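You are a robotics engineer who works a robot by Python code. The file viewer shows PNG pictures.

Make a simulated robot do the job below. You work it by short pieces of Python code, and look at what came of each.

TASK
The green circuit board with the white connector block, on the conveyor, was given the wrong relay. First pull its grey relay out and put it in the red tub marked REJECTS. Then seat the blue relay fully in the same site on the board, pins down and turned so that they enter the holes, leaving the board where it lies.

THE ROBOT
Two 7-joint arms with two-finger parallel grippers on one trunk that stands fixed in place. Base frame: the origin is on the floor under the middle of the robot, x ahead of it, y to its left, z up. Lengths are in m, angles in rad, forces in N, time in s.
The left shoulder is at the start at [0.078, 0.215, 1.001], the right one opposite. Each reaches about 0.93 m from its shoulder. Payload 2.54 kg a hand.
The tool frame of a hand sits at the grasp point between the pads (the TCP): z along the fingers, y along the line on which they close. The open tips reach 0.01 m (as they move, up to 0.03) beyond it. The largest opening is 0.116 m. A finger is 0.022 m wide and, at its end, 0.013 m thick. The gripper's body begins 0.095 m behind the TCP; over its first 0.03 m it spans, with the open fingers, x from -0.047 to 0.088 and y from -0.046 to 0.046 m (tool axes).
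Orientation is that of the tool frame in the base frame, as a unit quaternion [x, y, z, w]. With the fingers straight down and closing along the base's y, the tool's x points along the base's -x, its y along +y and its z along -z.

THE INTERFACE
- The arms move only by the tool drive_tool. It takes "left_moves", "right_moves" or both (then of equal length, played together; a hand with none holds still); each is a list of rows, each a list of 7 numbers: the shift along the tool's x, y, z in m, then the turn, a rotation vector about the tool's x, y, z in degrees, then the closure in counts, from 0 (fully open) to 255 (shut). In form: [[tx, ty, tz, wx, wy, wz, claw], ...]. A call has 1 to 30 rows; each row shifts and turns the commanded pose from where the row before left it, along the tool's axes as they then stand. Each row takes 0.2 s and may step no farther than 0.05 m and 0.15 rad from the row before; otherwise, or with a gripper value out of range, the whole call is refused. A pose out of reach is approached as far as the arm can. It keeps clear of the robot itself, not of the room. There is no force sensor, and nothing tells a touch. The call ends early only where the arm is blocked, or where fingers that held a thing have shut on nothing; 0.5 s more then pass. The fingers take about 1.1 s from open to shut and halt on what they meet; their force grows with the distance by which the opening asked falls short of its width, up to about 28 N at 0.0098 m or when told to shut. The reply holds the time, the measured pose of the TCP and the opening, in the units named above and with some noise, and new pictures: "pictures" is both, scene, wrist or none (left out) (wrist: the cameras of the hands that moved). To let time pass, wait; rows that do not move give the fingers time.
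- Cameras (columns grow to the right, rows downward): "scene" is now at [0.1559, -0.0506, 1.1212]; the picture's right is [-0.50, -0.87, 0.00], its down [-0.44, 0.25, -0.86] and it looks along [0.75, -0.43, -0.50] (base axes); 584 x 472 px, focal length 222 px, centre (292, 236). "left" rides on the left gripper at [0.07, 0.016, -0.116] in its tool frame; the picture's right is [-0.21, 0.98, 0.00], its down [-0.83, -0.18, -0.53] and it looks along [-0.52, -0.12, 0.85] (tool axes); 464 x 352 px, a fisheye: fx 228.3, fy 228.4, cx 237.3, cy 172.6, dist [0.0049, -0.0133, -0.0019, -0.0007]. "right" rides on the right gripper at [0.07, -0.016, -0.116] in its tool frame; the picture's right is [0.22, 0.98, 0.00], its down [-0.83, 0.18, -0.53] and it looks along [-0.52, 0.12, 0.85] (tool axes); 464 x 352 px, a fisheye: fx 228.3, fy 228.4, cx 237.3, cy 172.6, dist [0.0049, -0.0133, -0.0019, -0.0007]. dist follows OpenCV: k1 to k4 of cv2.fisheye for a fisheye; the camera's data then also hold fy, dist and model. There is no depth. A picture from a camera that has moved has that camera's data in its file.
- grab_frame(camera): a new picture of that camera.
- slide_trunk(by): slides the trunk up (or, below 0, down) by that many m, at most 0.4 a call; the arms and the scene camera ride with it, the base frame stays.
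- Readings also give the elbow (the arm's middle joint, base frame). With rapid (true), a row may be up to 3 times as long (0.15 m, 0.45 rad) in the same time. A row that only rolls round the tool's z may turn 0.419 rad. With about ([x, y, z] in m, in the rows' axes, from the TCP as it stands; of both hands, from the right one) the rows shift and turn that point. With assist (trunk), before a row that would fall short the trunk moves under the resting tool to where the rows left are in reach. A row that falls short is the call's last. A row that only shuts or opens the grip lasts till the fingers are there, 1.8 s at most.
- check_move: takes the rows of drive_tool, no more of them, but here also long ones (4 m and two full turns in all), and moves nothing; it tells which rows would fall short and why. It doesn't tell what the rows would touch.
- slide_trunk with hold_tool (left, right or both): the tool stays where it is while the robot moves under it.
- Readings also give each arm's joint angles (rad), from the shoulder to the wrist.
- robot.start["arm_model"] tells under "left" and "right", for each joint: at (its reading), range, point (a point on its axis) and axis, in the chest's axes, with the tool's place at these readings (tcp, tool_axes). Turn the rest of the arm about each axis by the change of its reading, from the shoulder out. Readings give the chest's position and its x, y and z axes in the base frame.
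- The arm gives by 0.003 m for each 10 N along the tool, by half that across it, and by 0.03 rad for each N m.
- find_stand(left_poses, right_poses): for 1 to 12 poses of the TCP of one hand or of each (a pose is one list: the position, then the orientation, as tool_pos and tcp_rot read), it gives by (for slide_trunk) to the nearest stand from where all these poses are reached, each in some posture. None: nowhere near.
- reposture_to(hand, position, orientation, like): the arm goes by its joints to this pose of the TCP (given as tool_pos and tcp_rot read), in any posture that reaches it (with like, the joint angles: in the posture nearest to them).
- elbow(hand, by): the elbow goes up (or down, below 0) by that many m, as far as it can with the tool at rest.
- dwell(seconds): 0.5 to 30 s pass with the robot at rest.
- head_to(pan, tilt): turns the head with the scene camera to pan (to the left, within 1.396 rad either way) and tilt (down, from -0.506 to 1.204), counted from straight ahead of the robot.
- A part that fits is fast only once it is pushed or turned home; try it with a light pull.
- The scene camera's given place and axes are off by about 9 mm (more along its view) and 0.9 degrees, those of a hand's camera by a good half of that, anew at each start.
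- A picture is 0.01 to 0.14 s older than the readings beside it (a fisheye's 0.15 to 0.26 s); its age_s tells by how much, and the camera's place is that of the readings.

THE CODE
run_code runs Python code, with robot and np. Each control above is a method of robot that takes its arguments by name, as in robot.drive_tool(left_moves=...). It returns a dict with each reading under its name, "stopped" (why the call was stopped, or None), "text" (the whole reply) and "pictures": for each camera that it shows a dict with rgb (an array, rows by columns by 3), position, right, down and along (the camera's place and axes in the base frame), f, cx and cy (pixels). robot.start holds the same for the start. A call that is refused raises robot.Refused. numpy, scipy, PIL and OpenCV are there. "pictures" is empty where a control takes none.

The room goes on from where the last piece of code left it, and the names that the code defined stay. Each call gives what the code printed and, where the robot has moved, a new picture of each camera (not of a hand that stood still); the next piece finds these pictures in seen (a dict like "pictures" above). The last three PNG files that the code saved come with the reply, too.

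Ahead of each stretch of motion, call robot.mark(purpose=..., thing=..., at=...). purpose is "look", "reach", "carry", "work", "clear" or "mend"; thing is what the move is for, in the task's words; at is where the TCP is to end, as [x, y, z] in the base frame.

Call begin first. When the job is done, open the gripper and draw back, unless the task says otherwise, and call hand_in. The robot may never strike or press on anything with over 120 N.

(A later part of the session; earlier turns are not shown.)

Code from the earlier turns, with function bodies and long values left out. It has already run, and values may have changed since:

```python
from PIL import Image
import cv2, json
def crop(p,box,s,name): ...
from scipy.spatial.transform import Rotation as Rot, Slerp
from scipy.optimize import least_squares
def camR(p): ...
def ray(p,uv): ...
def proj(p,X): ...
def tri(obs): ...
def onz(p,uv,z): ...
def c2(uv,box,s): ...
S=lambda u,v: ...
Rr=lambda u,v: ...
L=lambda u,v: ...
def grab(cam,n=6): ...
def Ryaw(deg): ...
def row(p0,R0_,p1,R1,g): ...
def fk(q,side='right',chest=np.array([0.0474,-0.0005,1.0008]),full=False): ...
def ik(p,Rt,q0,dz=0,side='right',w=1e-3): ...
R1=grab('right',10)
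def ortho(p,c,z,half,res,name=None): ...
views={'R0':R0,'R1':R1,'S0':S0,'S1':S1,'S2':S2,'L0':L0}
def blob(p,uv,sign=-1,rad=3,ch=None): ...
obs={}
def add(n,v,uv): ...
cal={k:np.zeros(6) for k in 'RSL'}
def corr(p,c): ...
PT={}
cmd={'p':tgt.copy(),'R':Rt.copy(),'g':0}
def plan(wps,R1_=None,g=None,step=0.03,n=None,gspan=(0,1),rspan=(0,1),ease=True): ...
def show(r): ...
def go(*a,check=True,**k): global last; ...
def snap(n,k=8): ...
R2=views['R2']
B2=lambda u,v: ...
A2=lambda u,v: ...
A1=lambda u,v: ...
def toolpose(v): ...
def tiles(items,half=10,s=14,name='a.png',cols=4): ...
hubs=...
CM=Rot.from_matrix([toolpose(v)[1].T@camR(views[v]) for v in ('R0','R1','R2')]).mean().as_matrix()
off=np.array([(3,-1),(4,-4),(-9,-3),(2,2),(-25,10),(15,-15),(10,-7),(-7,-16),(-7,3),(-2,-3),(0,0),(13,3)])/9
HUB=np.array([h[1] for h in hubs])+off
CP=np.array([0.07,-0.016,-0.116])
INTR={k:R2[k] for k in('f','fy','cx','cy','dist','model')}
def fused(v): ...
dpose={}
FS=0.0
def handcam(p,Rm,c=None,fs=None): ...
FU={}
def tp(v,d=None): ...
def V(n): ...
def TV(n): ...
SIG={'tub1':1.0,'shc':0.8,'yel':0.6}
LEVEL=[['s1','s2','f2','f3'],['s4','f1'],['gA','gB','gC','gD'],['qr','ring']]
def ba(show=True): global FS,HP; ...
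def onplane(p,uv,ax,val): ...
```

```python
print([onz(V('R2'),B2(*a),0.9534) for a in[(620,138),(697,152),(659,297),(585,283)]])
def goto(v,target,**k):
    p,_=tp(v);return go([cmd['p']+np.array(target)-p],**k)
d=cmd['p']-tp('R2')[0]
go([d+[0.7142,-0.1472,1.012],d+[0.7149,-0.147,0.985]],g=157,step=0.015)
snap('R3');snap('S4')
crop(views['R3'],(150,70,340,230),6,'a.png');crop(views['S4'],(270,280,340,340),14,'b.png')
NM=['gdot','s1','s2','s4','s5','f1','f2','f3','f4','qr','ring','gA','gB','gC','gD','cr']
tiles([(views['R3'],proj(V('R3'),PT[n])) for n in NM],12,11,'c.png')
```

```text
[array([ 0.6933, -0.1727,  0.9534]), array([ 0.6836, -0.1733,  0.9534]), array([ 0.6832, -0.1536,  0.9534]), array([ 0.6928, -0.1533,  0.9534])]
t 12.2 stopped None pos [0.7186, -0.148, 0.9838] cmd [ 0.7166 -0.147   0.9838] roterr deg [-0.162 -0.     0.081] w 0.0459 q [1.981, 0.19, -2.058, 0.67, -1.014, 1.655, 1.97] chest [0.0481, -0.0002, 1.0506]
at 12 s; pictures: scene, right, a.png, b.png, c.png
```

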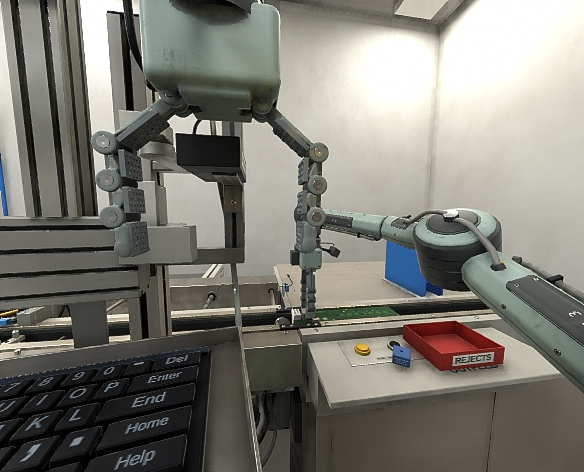

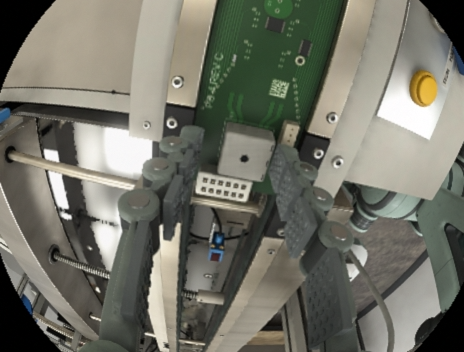

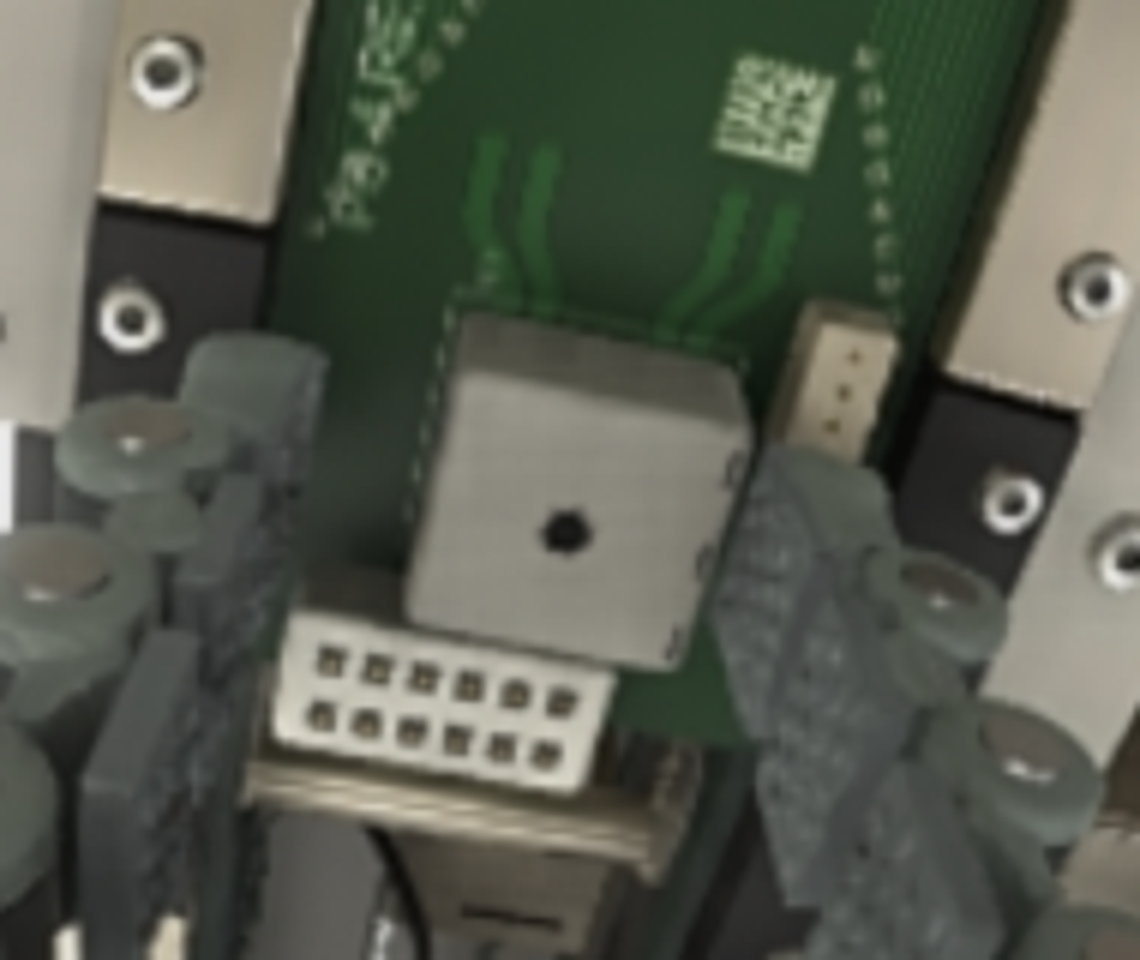

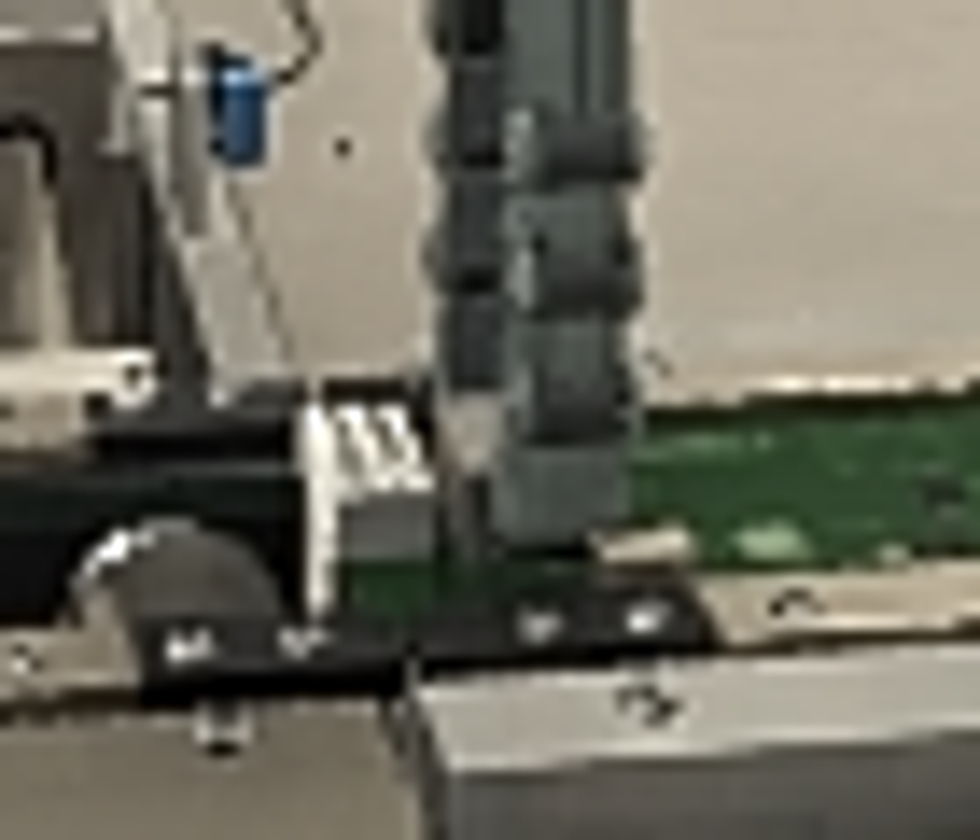

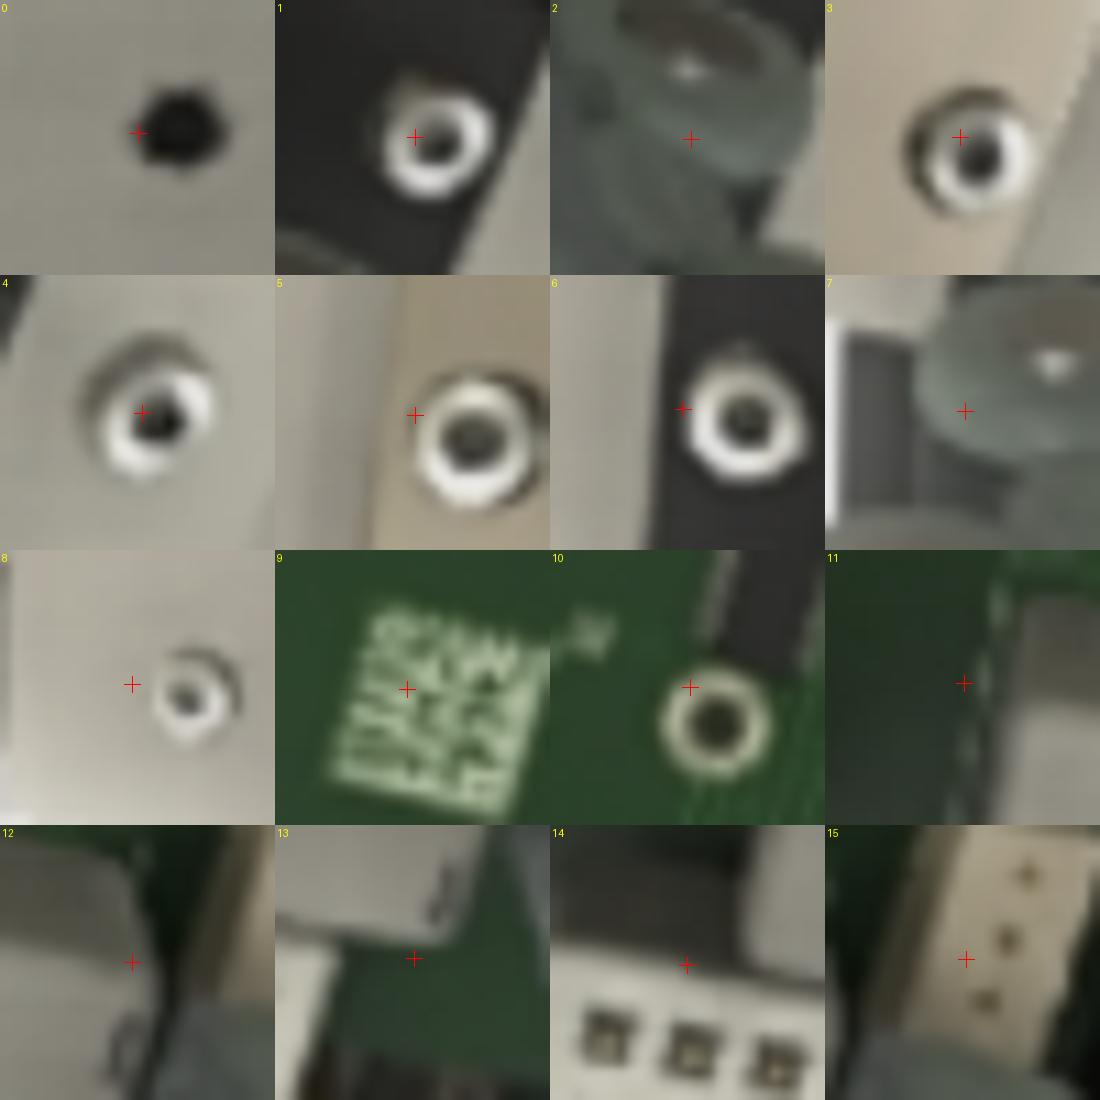

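```python
R3=views['R3']
def fromtile(p,pred,i,xy,half=12,s=11,cols=4):
    W=(2*half+1)*s;u0,v0=np.round(pred).astype(int);return np.array([(xy[0]-(i%cols)*W)/s-.5-half+u0,(xy[1]-(i//cols)*W)/s-.5-half+v0])
pr={n:proj(V('R3'),PT[n]) for n in NM}
for n,xy in [('gdot',(181,129)),('s1',(437,144)),('s4',(979,157)),('s5',(160,421)),('f1',(474,442)),('f2',(746,421)),('f4',(188,701)),('qr',(445,708)),('ring',(716,723)),('cr',(995,970))]:
    add(n,'R3',fromtile(R3,pr[n],NM.index(n),xy))
A3=lambda u,v:c2((u,v),(150,70),6)
for n,a in [('gA',(452,365)),('gB',(756,428)),('gC',(681,676)),('gD',(402,618))]: add(n,'R3',A3(*a))
for n in('gA','gB','gC','gD','wA','wB'): SIG[n]=0.5
import inspect
PS=[0.001]*3+[0.004]*3
def ba(show=True):
    global FS,HP
    names=[n for n in obs if len(obs[n])>1];rv=[v for v in views if v[0]=='R' and any(v in obs[n] for n in names)]
    k=29+6*len(rv)
    x0=np.r_[cal['R'],cal['S'],cal['L'],FS,HP,np.concatenate([dpose.get(v,np.zeros(6)) for v in rv]),np.concatenate([PT[n] if n in PT else tri([(V(v),uv) for v,uv in obs[n].items()])[0] for n in names])]
    byv={v:[(i,obs[n][v],SIG.get(n,0.2)*(1.6 if v[0]=='S' else 1)) for i,n in enumerate(names) if v in obs[n]] for v in views}
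    byv={v:(np.array([a[0] for a in l]),np.array([a[1] for a in l]),np.array([a[2] for a in l])[:,None]) for v,l in byv.items() if l}
    def f(x):
        c={'R':x[:6],'S':x[6:12],'L':x[12:18]};X=x[k:].reshape(-1,3);res=[]
        for v,(ii,uv,sg) in byv.items():
            cam=handcam(*tp(v,x[29+6*rv.index(v):35+6*rv.index(v)]),c['R'],x[18]) if v[0]=='R' else corr(views[v],c[v[0]])
            res.append(((proj(cam,X[ii])-uv)/sg).ravel())
        H=np.array([[x[19],s*(w/2+x[20+j]),x[23+3*i+j]] for i,w in enumerate((0.1161,0.0564)) for j in range(3) for s in(-1,1)])
        res.append(((proj(handcam(np.zeros(3),np.eye(3),c['R'],x[18]),H)-HUB)/0.6).ravel())
        for g in LEVEL:
            z=X[[names.index(n) for n in g if n in names],2];res.append((z-z.mean())/0.0002)
        sg=np.r_[0.003,0.003,0.005,[0.006]*3]
        return np.r_[np.concatenate(res),x[:6]/sg,x[6:12]/sg/1.8,x[12:18]/sg,x[18]/0.005,x[29:k]/np.tile(PS,len(rv))]
    s=least_squares(f,x0,x_scale=0.01);x=s.x;sd=np.sqrt(np.diag(np.linalg.inv(s.jac.T@s.jac)))
    cal.update(R=x[:6],S=x[6:12],L=x[12:18]);FS=x[18];HP=x[19:29]
    for i,v in enumerate(rv): dpose[v]=x[29+6*i:35+6*i]
    for i,n in enumerate(names):
        PT[n]=x[k+3*i:k+3+3*i]
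        if show is True or (show and n in show): print(n,PT[n],sd[k+3*i:k+3+3*i],{v:np.round(proj(V(v),PT[n])-uv,1).tolist() for v,uv in obs[n].items() if np.abs(proj(V(v),PT[n])-uv).max()>0.35})
    print('cost',s.cost,len(s.fun)-len(x),'R',cal['R'],sd[:6],'S',cal['S'],'fs',FS,sd[18],'hub',HP);print(dpose)
ba()
def rep(v):
    rd=views[v]['rd'];a,b=fk(np.array(rd['right_joint angles']),'right',np.array(rd['chest position']));p,Rm=toolpose(v)
    print(v,'fk',a,'read',p,'cam',views[v]['position']-Rm@CP,'vis',tp(v)[0],'vis rot',np.degrees(Rot.from_matrix(tp(v)[1]@Ryaw(-90).T).as_rotvec()))
rep('R2');rep('R3')
print('tip R3',[onplane(TV('R3'),A3(*a),1,0.023) for a in[(775,445),(716,600)]])
Rn=grab('right',4);print(blob(Rn,obs['gdot']['R3'],rad=6),blob(R3,obs['gdot']['R3'],rad=6),Rn['position'],R3['position'])
```

```text
gdot [ 0.7146 -0.1467  0.9649] [0.0007 0.0013 0.0031] {'S0': [-0.1, 0.4]}
bdot [ 0.5294 -0.2949  0.9544] [0.0008 0.0014 0.0031] {}
yel [ 0.5745 -0.2355  0.9402] [0.0009 0.0013 0.0033] {'R0': [-0.8, -0.0], 'S0': [0.2, 0.5], 'R2': [0.1, 0.4]}
blk [ 0.5738 -0.3109  0.938 ] [0.0007 0.0014 0.0031] {}
s1 [ 0.6626 -0.1564  0.953 ] [0.0006 0.0013 0.0031] {}
s2 [ 0.6626 -0.1369  0.9529] [0.0006 0.0013 0.0031] {}
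s3 [ 0.6628 -0.095   0.9532] [0.0007 0.0013 0.0031] {}
s4 [ 0.6624 -0.184   0.9525] [0.0006 0.0013 0.0031] {}
s5 [ 0.6419 -0.1517  0.9495] [0.0006 0.0012 0.0031] {'R0': [0.7, 0.4]}
tub1 [ 0.4944 -0.3511  0.9656] [0.0014 0.0019 0.0036] {'R1': [-0.5, 0.4], 'S0': [1.5, -0.1], 'R0': [-0.5, 0.2]}
shc [ 0.461  -0.1261  0.9257] [0.0012 0.0013 0.0033] {'R1': [-0.1, -0.7], 'R0': [-0.1, -0.4], 'S0': [-0.6, -0.1], 'R2': [0.3, 0.6]}
f1 [ 0.7649 -0.1838  0.9524] [0.0008 0.0014 0.0031] {}
f2 [ 0.765  -0.1563  0.953 ] [0.0008 0.0013 0.0031] {}
f3 [ 0.7652 -0.1372  0.953 ] [0.0009 0.0013 0.0031] {}
qr [ 0.7015 -0.1914  0.944 ] [0.0007 0.0013 0.0031] {}
ring [ 0.6934 -0.2132  0.9439] [0.0007 0.0013 0.0031] {}
f4 [ 0.7841 -0.1499  0.9489] [0.0011 0.0014 0.0034] {}
gA [ 0.7297 -0.1618  0.9628] [0.0007 0.0014 0.0032] {'R1': [-0.1, -0.4]}
gB [ 0.6983 -0.1621  0.9629] [0.0007 0.0013 0.0032] {}
gC [ 0.6976 -0.1308  0.9629] [0.0007 0.0014 0.0032] {'R1': [0.4, 0.1]}
gD [ 0.7295 -0.1313  0.9628] [0.0008 0.0014 0.0032] {'R1': [-0.0, -0.5], 'R3': [-0.1, 0.4]}
cr [ 0.6872 -0.1624  0.9525] [0.0007 0.0013 0.0032] {}
wA [ 0.7398 -0.1282  0.9606] [0.001  0.0019 0.0041] {}
wB [ 0.7036 -0.1268  0.9582] [0.0008 0.0017 0.0038] {}
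cost 52.740038940134006 120 R [ 0.0001 -0.001   0.013   0.0053  0.0018 -0.0007] [0.0005 0.0019 0.0028 0.0031 0.0026 0.0013] S [ 0.0035 -0.0052 -0.0158 -0.002   0.0041 -0.0036] fs -0.0010497669488996678 0.0028859880107061746 hub [ 0.0121  0.013   0.0138  0.0141 -0.0196 -0.0438 -0.068  -0.0014 -0.0247 -0.0491]
{'R0': array([-0.0001,  0.0001,  0.0003,  0.0029, -0.0005, -0.0013]), 'R1': array([-0.0003,  0.0004, -0.0012, -0.0002, -0.0032, -0.0016]), 'R2': array([-0.0011,  0.0006, -0.0012,  0.0003,  0.0031,  0.004 ]), 'R3': array([ 0.0016, -0.0007,  0.0016, -0.0016, -0.0021,  0.0002])}
R2 fk [ 0.7065 -0.1489  1.0404] read [ 0.7064 -0.149   1.0413] cam [ 0.707  -0.1501  1.0419] vis [ 0.7054 -0.1487  1.04  ] vis rot [-0.0617  0.1857  0.3102]
R3 fk [ 0.7171 -0.1475  0.9837] read [ 0.7186 -0.148   0.9838] cam [ 0.717  -0.1464  0.9846] vis [ 0.719  -0.148   0.9857] vis rot [-0.199  -0.0902  0.1227]
tip R3 [array([0.013 , 0.023 , 0.0218]), array([-0.0076,  0.023 ,  0.0243])]
[243.9603 158.2926] [243.9609 158.2936] [ 0.7331 -0.216   1.1008] [ 0.7331 -0.216   1.1008]
at 12 s; pictures: none, as the robot has not moved
```

```python
go([cmd['p']+[-0.0048,0.0015,-0.0015]],g=172,n=2)
snap('R4');snap('S5')
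from scipy.ndimage import map_coordinates,gaussian_filter
GR={}
def gray(v,sg=0.7):
    if (v,sg) not in GR: GR[v,sg]=gaussian_filter(np.asarray(views[v]['rgb'],float).mean(2),sg)
    return GR[v,sg]
def samp(g,uv): return map_coordinates(g,[uv[...,1],uv[...,0]],order=1,mode='nearest')
def match(X,ref,v,half=0.005,search=0.005,cam=None):
    res=0.0003;cr_,cv_=V(ref),(cam or V(v))
    def grid(h):
        n=int(h/res);a=np.arange(-n,n+1)*res;return np.stack(np.broadcast_arrays(a[:,None],a[None,:],0),-1)
    G=grid(half);T=samp(gray(ref),proj(cr_,X+G));I=samp(gray(v),proj(cv_,X+grid(half+search)))
    m=cv2.matchTemplate(I.astype(np.float32),T.astype(np.float32),cv2.TM_CCOEFF_NORMED)
    i,j=np.unravel_index(m.argmax(),m.shape);d0=(np.array([i,j])-(m.shape[0]-1)/2)*res
    nz=lambda a:(a-a.mean())/(a.std()+1e-6)
    s=least_squares(lambda d:(nz(samp(gray(v),proj(cv_,X+G+[d[0]/1e3,d[1]/1e3,0])))-nz(T)).ravel(),d0*1e3,max_nfev=15)
    return proj(cv_,X+np.r_[s.x/1e3,0]),1-s.cost/T.size
LM={n:PT[n] for n in['s1','s4','s5','f1','f2','f4','qr','ring']}
for i,uv in enumerate([(210,102),(214,80),(219,58),(233,62),(284,8),(294,84),(250,50)]): LM['b%d'%i]=onz(V('R3'),uv,0.944);add('b%d'%i,'R3',uv)
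LEVEL[3]=['qr','ring']+['b%d'%i for i in range(7)]
def track(v,thr=0.85,ref='R3'):
    out={}
    for n in LM:
        X=onz(V(ref),obs[n][ref],PT.get(n,LM[n])[2]);uv,c=match(X,ref,v)
        out[n]=round(c,2)
        if c>thr and 6<uv[0]<458 and 6<uv[1]<346: add(n,v,uv)
    print(v,out)
for v in('R1','R2','R4'): track(v)
add('gdot','R4',blob(views['R4'],proj(V('R4'),PT['gdot']),rad=6))
for v in('R1','R2','R3'): add('gdot',v,blob(views[v],obs['gdot'][v],rad=6))
ba();rep('R3');rep('R4')
crop(views['R4'],(150,70,340,230),6,'a.png');crop(views['S5'],(270,280,340,340),14,'b.png')
```

```text
t 13.1 stopped None pos [0.7109, -0.147, 0.9842] cmd [ 0.7118 -0.1455  0.9823] roterr deg [-0.162  0.162  0.081] w 0.0386 q [1.993, 0.209, -2.058, 0.721, -1.014, 1.646, 1.997] chest [0.0477, -0.0003, 1.0506]
R1 {'s1': np.float64(0.82), 's4': np.float64(0.5), 's5': np.float64(0.53), 'f1': np.float64(0.61), 'f2': np.float64(0.78), 'f4': np.float64(0.81), 'qr': np.float64(0.6), 'ring': np.float64(0.87), 'b0': np.float64(0.94), 'b1': np.float64(0.86), 'b2': np.float64(0.84), 'b3': np.float64(0.88), 'b4': np.float64(0.94), 'b5': np.float64(0.92), 'b6': np.float64(0.84)}
R2 {'s1': np.float64(0.92), 's4': np.float64(0.8), 's5': np.float64(0.87), 'f1': np.float64(0.9), 'f2': np.float64(0.95), 'f4': np.float64(0.89), 'qr': np.float64(0.84), 'ring': np.float64(0.98), 'b0': np.float64(0.95), 'b1': np.float64(0.87), 'b2': np.float64(0.92), 'b3': np.float64(0.98), 'b4': np.float64(0.99), 'b5': np.float64(0.98), 'b6': np.float64(0.98)}
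R4 {'s1': np.float64(0.99), 's4': np.float64(0.99), 's5': np.float64(0.99), 'f1': np.float64(0.96), 'f2': np.float64(0.98), 'f4': np.float64(0.97), 'qr': np.float64(0.97), 'ring': np.float64(1.0), 'b0': np.float64(0.98), 'b1': np.float64(0.94), 'b2': np.float64(0.98), 'b3': np.float64(1.0), 'b4': np.float64(0.81), 'b5': np.float64(1.0), 'b6': np.float64(0.97)}
gdot [ 0.7142 -0.1468  0.9659] [0.0006 0.0013 0.0031] {'S0': [-0.1, 0.4]}
bdot [ 0.5294 -0.2948  0.9552] [0.0007 0.0013 0.0031] {}
yel [ 0.5744 -0.2354  0.941 ] [0.0008 0.0013 0.0032] {'R0': [-0.8, -0.0], 'S0': [0.1, 0.5], 'R2': [0.1, 0.5]}
blk [ 0.5737 -0.3107  0.9389] [0.0007 0.0014 0.0031] {}
s1 [ 0.6622 -0.1563  0.9539] [0.0005 0.0012 0.0031] {}
s2 [ 0.6623 -0.137   0.9538] [0.0006 0.0012 0.0031] {}
s3 [ 0.6625 -0.0951  0.954 ] [0.0006 0.0012 0.0031] {}
s4 [ 0.6621 -0.1839  0.9536] [0.0005 0.0013 0.0031] {}
s5 [ 0.6414 -0.1516  0.9506] [0.0005 0.0012 0.0031] {'R0': [0.7, 0.4]}
tub1 [ 0.4944 -0.3509  0.9663] [0.0014 0.0018 0.0036] {'R1': [-0.5, 0.4], 'S0': [1.4, -0.0], 'R0': [-0.5, 0.2]}
shc [ 0.4609 -0.1262  0.9265] [0.0012 0.0013 0.0033] {'R1': [-0.1, -0.8], 'R0': [-0.0, -0.5], 'S0': [-0.5, -0.1], 'R2': [0.3, 0.6]}
f1 [ 0.7643 -0.1837  0.9535] [0.0007 0.0013 0.0031] {}
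f2 [ 0.7643 -0.1563  0.9539] [0.0007 0.0013 0.0031] {}
f3 [ 0.7647 -0.1373  0.9539] [0.0007 0.0013 0.0031] {}
qr [ 0.7009 -0.1915  0.9448] [0.0006 0.0013 0.0031] {'R2': [0.4, -0.0]}
ring [ 0.6929 -0.213   0.9448] [0.0006 0.0013 0.0031] {}
f4 [ 0.7847 -0.1487  0.9471] [0.0009 0.0014 0.0034] {}
gA [ 0.7292 -0.1619  0.9639] [0.0006 0.0013 0.0032] {'R1': [-0.2, -0.4]}
gB [ 0.6978 -0.1622  0.964 ] [0.0006 0.0013 0.0032] {}
gC [ 0.6972 -0.1309  0.964 ] [0.0006 0.0014 0.0032] {}
gD [ 0.729  -0.1315  0.9639] [0.0006 0.0014 0.0032] {'R1': [-0.1, -0.5]}
cr [ 0.6868 -0.1625  0.9536] [0.0006 0.0013 0.0031] {}
wA [ 0.7394 -0.1281  0.9612] [0.0009 0.0019 0.0041] {}
wB [ 0.7032 -0.1268  0.9588] [0.0007 0.0017 0.0038] {}
b0 [ 0.7423 -0.1721  0.9448] [0.0006 0.0013 0.0031] {}
b1 [ 0.7425 -0.187   0.9447] [0.0006 0.0013 0.0031] {}
b2 [ 0.7422 -0.2017  0.9448] [0.0006 0.0013 0.0031] {}
b3 [ 0.7332 -0.201   0.9448] [0.0006 0.0013 0.0031] {}
b4 [ 0.711  -0.2434  0.9447] [0.0006 0.0013 0.0031] {}
b5 [ 0.692  -0.1966  0.9447] [0.0006 0.0013 0.0031] {}
b6 [ 0.7247 -0.2109  0.9448] [0.0006 0.0013 0.0031] {}
cost 63.959299730761764 174 R [ 0.0002 -0.0011  0.0132  0.0042  0.0013 -0.0008] [0.0005 0.0019 0.0028 0.003  0.0025 0.0013] S [ 0.0031 -0.0055 -0.016  -0.0012  0.0049 -0.0037] fs -0.0013252615831813193 0.002783729967085991 hub [ 0.0121  0.0129  0.0137  0.0141 -0.0197 -0.0437 -0.068  -0.0015 -0.0247 -0.049 ]
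{'R0': array([-0.0001,  0.0002,  0.0003,  0.003 , -0.0004, -0.0008]), 'R1': array([-0.0003,  0.0003, -0.0008, -0.0001, -0.0021, -0.001 ]), 'R2': array([-0.0015,  0.0005, -0.0006, -0.0005,  0.0028,  0.0039]), 'R3': array([ 0.0011, -0.0008,  0.0025, -0.0014, -0.002 , -0.0002]), 'R4': array([ 0.0008,  0.0001, -0.0018,  0.0008, -0.0022,  0.0003])}
R3 fk [ 0.7171 -0.1475  0.9837] read [ 0.7186 -0.148   0.9838] cam [ 0.717  -0.1464  0.9846] vis [ 0.7185 -0.148   0.9865] vis rot [-0.1878 -0.0819  0.1011]
R4 fk [ 0.7108 -0.1465  0.9828] read [ 0.7109 -0.147   0.9842] cam [ 0.7106 -0.1462  0.9837] vis [ 0.7115 -0.1464  0.9817] vis rot [-0.1513  0.0634  0.1248]
at 13 s; pictures: scene, right, a.png, b.png
```

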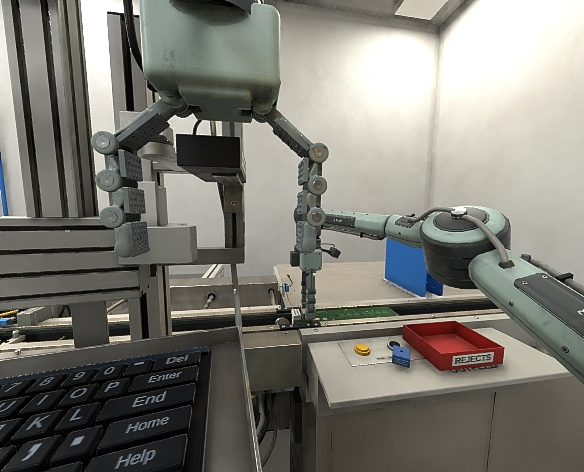

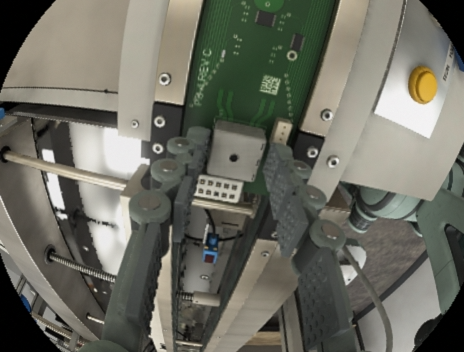

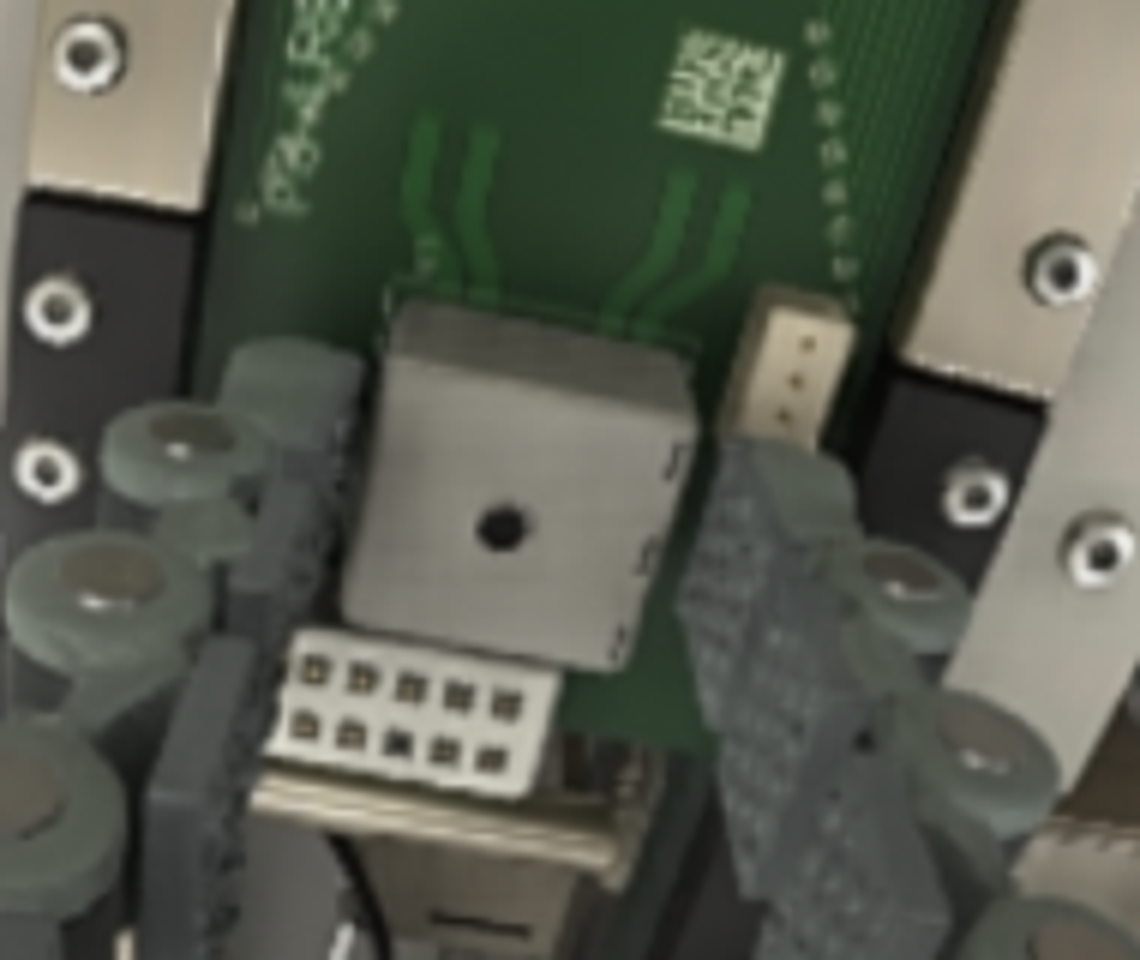

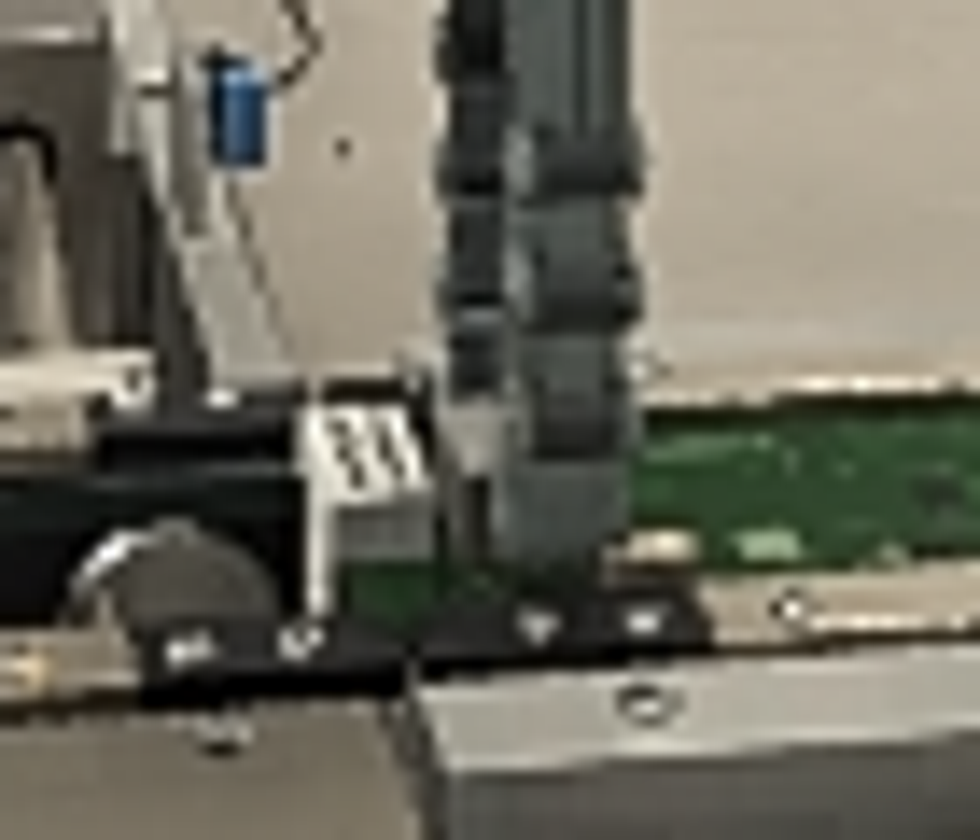

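```python
def locate(v,ref='R3',thr=0.9,verbose=True):
    dpose[v]=np.zeros(6)
    for it in range(2):
        Xs=[];U=[]
        for n in LM:
            X=onz(V(ref),obs[n][ref],PT[n][2]);uv,c=match(X,ref,v,search=0.006 if it==0 else 0.001)
            if c>thr and 8<uv[0]<456 and 8<uv[1]<344: Xs.append(X);U.append(uv)
        Xs=np.array(Xs);U=np.array(U)
        s=least_squares(lambda d:np.r_[(proj(handcam(*tp(v,d)),Xs)-U).ravel()/0.12,d/np.array([0.002]*3+[0.004]*3)],dpose[v],x_scale=0.001,loss='soft_l1')
        dpose[v]=s.x
    if verbose: print('n',len(U),'rms',np.sqrt(np.mean(s.fun[:-6]**2))*0.12,'sd',np.sqrt(np.diag(np.linalg.inv(s.jac.T@s.jac))));rep(v)
rows,new=plan([cmd['p']+[0.001,0,0.0005]],g=180,n=1)
rows.append([0,0,0,0,0,0,255]);new['g']=255
last=robot.drive_tool(right_moves=rows);cmd.update(new);show(last)
snap('R5');snap('S6');locate('R5')
crop(views['R5'],(150,70,340,230),6,'a.png');crop(views['S6'],(270,280,340,340),14,'b.png')
```

```text
t 14.0 stopped None pos [0.7125, -0.1449, 0.9833] cmd [ 0.7128 -0.1455  0.9828] roterr deg [-0.2429  0.2429  0.081 ] w 0.031 q [1.988, 0.201, -2.058, 0.7, -1.012, 1.653, 1.988] chest [0.0477, -0.0002, 1.0506]
n 14 rms 0.08698218473914406 sd [0.0001 0.0001 0.0001 0.003  0.002  0.0007]
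R5 fk [ 0.7124 -0.1467  0.9832] read [ 0.7125 -0.1449  0.9833] cam [ 0.7124 -0.1454  0.9841] vis [ 0.713  -0.1456  0.9816] vis rot [-0.3419  0.1566  0.105 ]
at 14 s; pictures: scene, right, a.png, b.png
```

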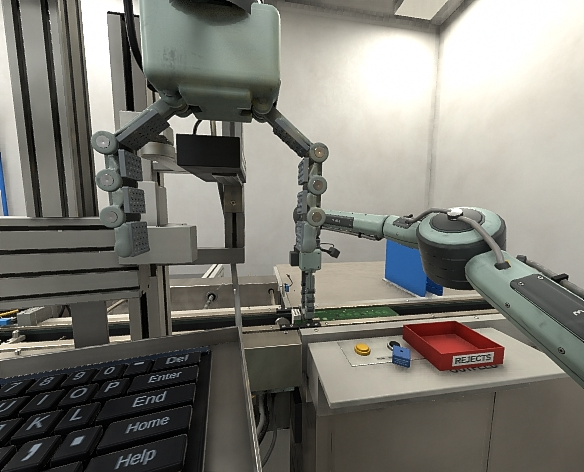

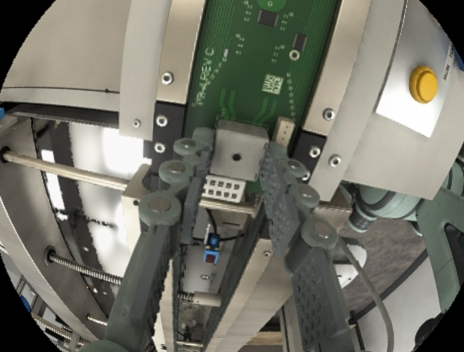

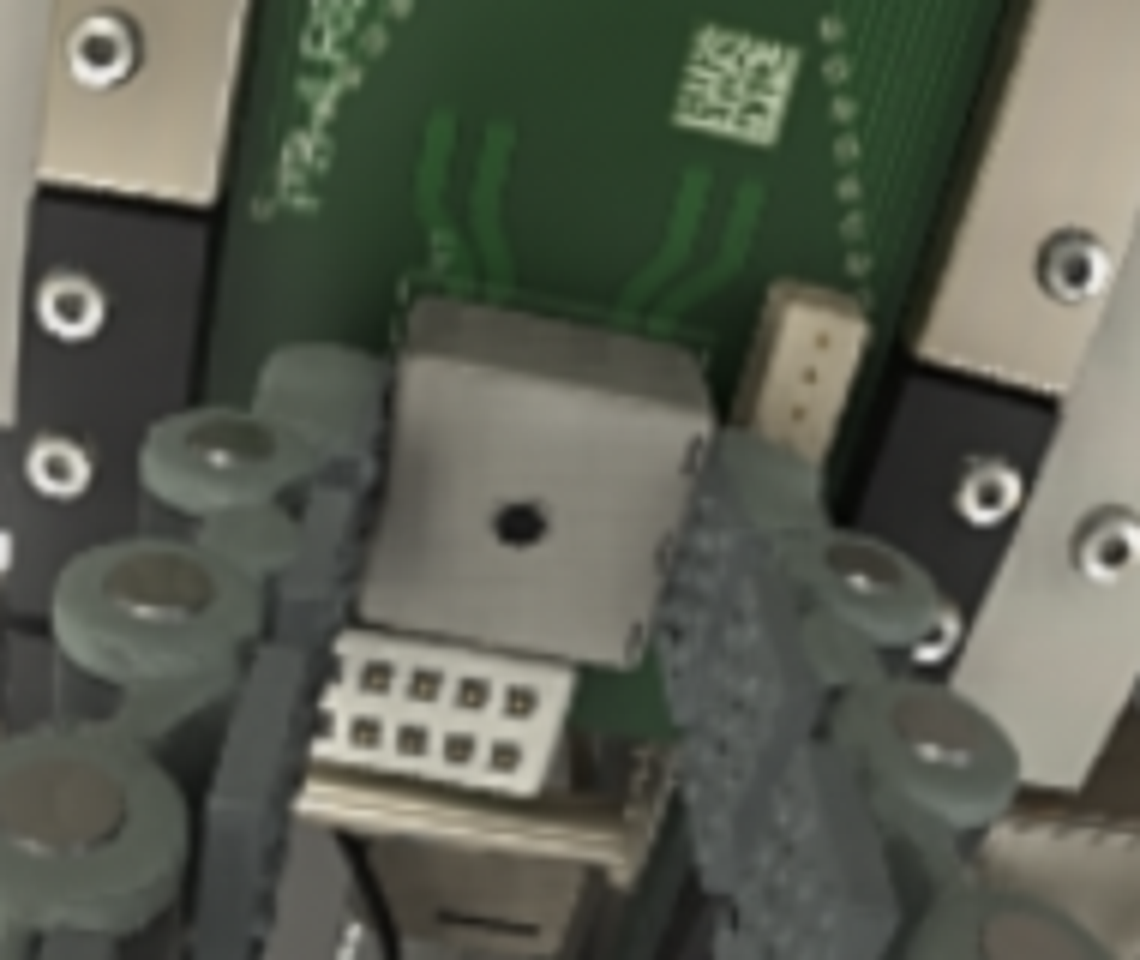

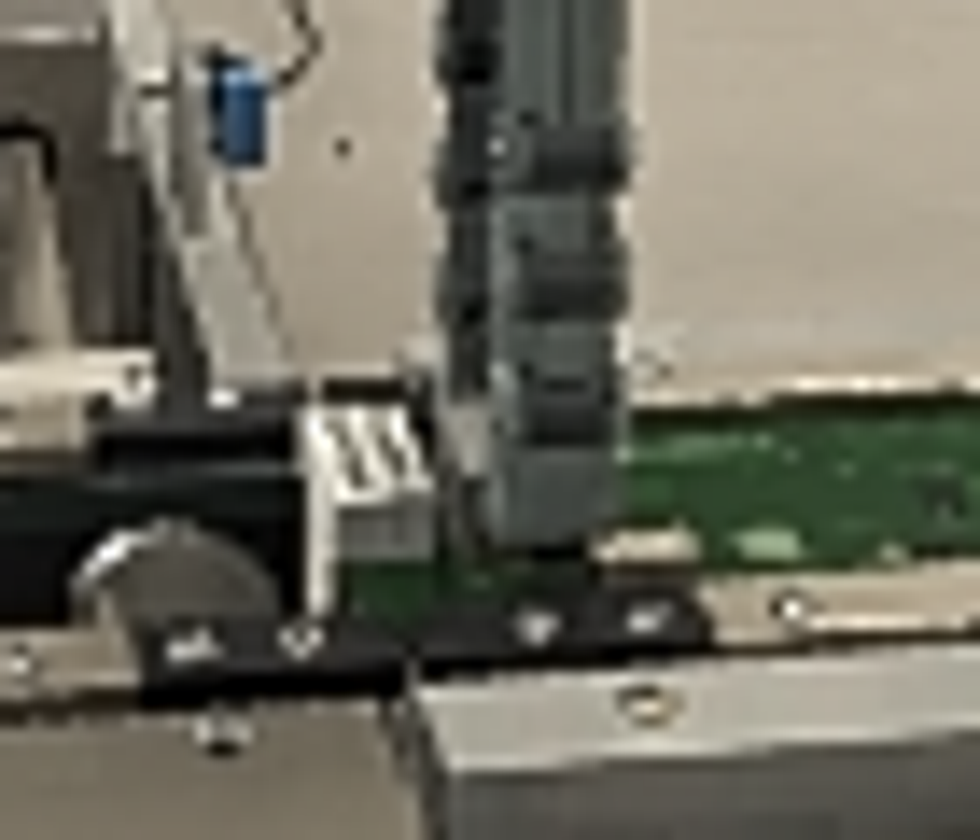

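```python
GRIP_CMD=cmd['p'].copy()
robot.mark(purpose='work',thing='grey relay',at=list(cmd['p']+[0,0,0.014]))
go([cmd['p']+[0,0,0.014]],n=6)
snap('R6');snap('S7');locate('R6')
crop(views['R6'],(150,70,340,230),6,'a.png');crop(views['S7'],(270,280,340,340),14,'b.png')
print(blob(views['R5'],A3(520,523),rad=6),blob(views['R6'],A3(520,523),rad=6))
```

```text
t 15.5 stopped None pos [0.7131, -0.1463, 0.9973] cmd [ 0.7128 -0.1455  0.9968] roterr deg [-0.081  0.081  0.081] w 0.031 q [1.998, 0.185, -2.051, 0.661, -1.011, 1.679, 1.972] chest [0.0481, -0.0003, 1.0506]
n 13 rms 0.21240704026648635 sd [0.0001 0.0002 0.0001 0.0034 0.002  0.0007]
R6 fk [ 0.7139 -0.1462  0.9973] read [ 0.7131 -0.1463  0.9973] cam [ 0.7131 -0.1464  0.9965] vis [ 0.7127 -0.1443  0.9942] vis rot [-0.2774 -0.4981 -0.0241]
[236.1569 156.8741] [236.0827 156.8776]
at 16 s; pictures: scene, right, a.png, b.png
```

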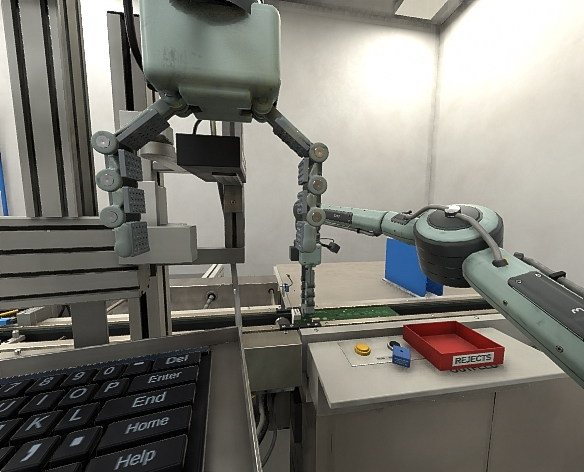

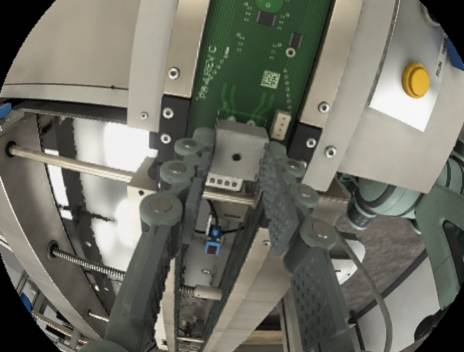

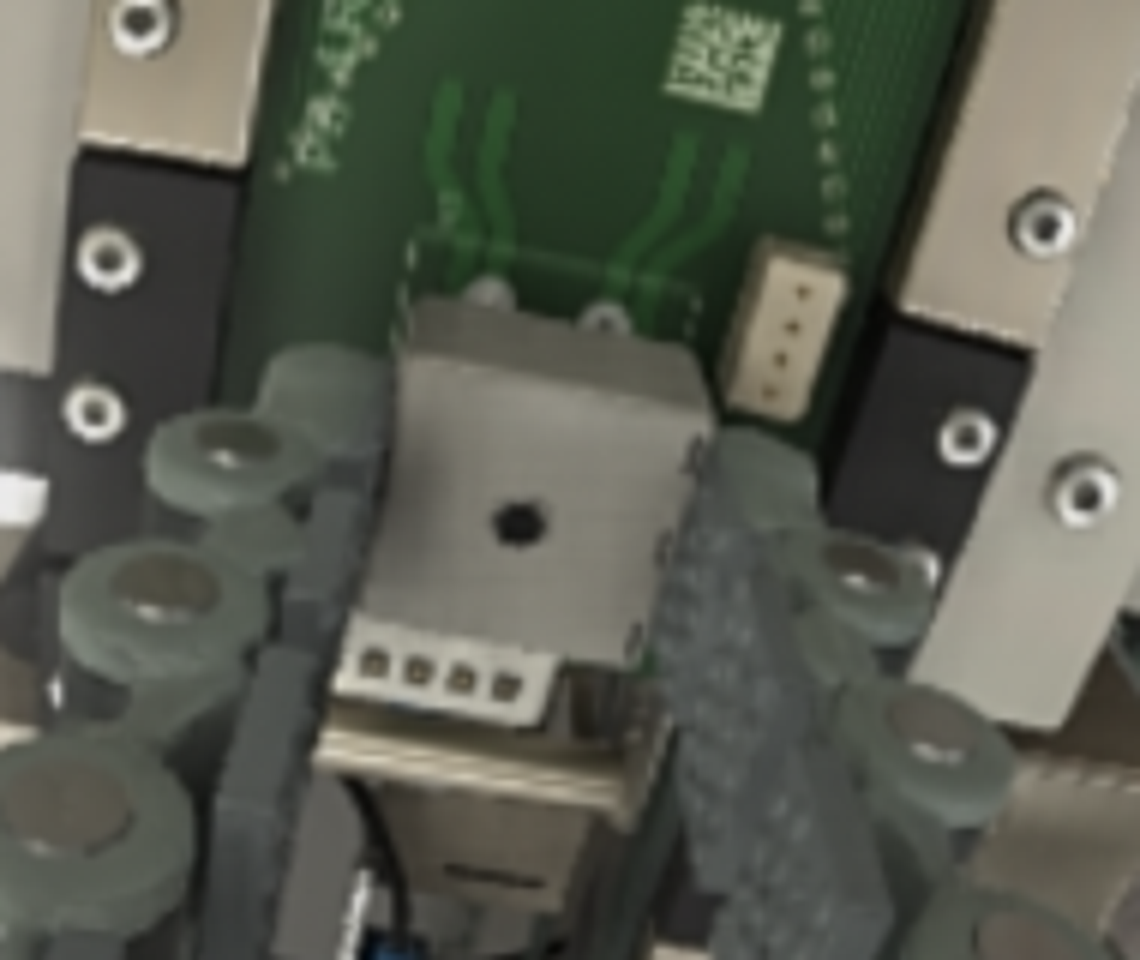

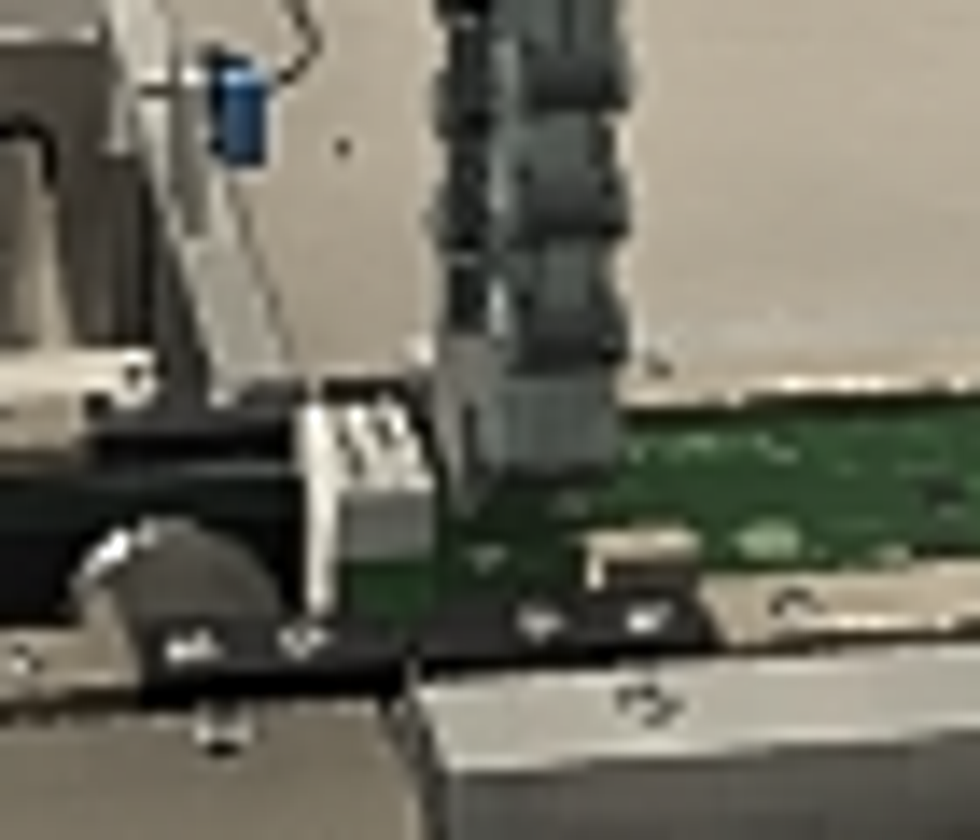

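```python
TUB=np.array([onz(V('S0'),c2(a,(170,100),4),0.9663) for a in[(645,391),(541,335),(706,307),(829,350)]]);print(TUB,TUB.mean(0))
tc=TUB.mean(0)
robot.mark(purpose='carry',thing='grey relay',at=[tc[0],tc[1],0.977])
go([[0.711,-0.147,1.022],[0.68,-0.185,1.047],[0.632,-0.245,1.05]],step=0.035)
snap('R7');snap('S8')
crop(views['R7'],(60,90,340,260),4,'a.png');crop(views['S8'],(320,270,430,380),9,'b.png')
ortho(V('R7'),(0.713,-0.15),0.9448,0.05,0.0001,'c.png');
```

```text
[[ 0.4958 -0.348   0.9663]
 [ 0.6078 -0.354   0.9663]
 [ 0.6072 -0.4912  0.9663]
 [ 0.4971 -0.4909  0.9663]] [ 0.552  -0.421   0.9663]
t 17.2 stopped None pos [0.631, -0.2457, 1.0489] cmd [ 0.632 -0.245  1.05 ] roterr deg [-0.081  0.081  0.081] w 0.031 q [2.238, 0.555, -2.093, 1.148, -1.016, 1.689, 2.047] chest [0.0477, 0.0002, 1.0522]
at 17 s; pictures: scene, right, a.png, b.png, c.png
```

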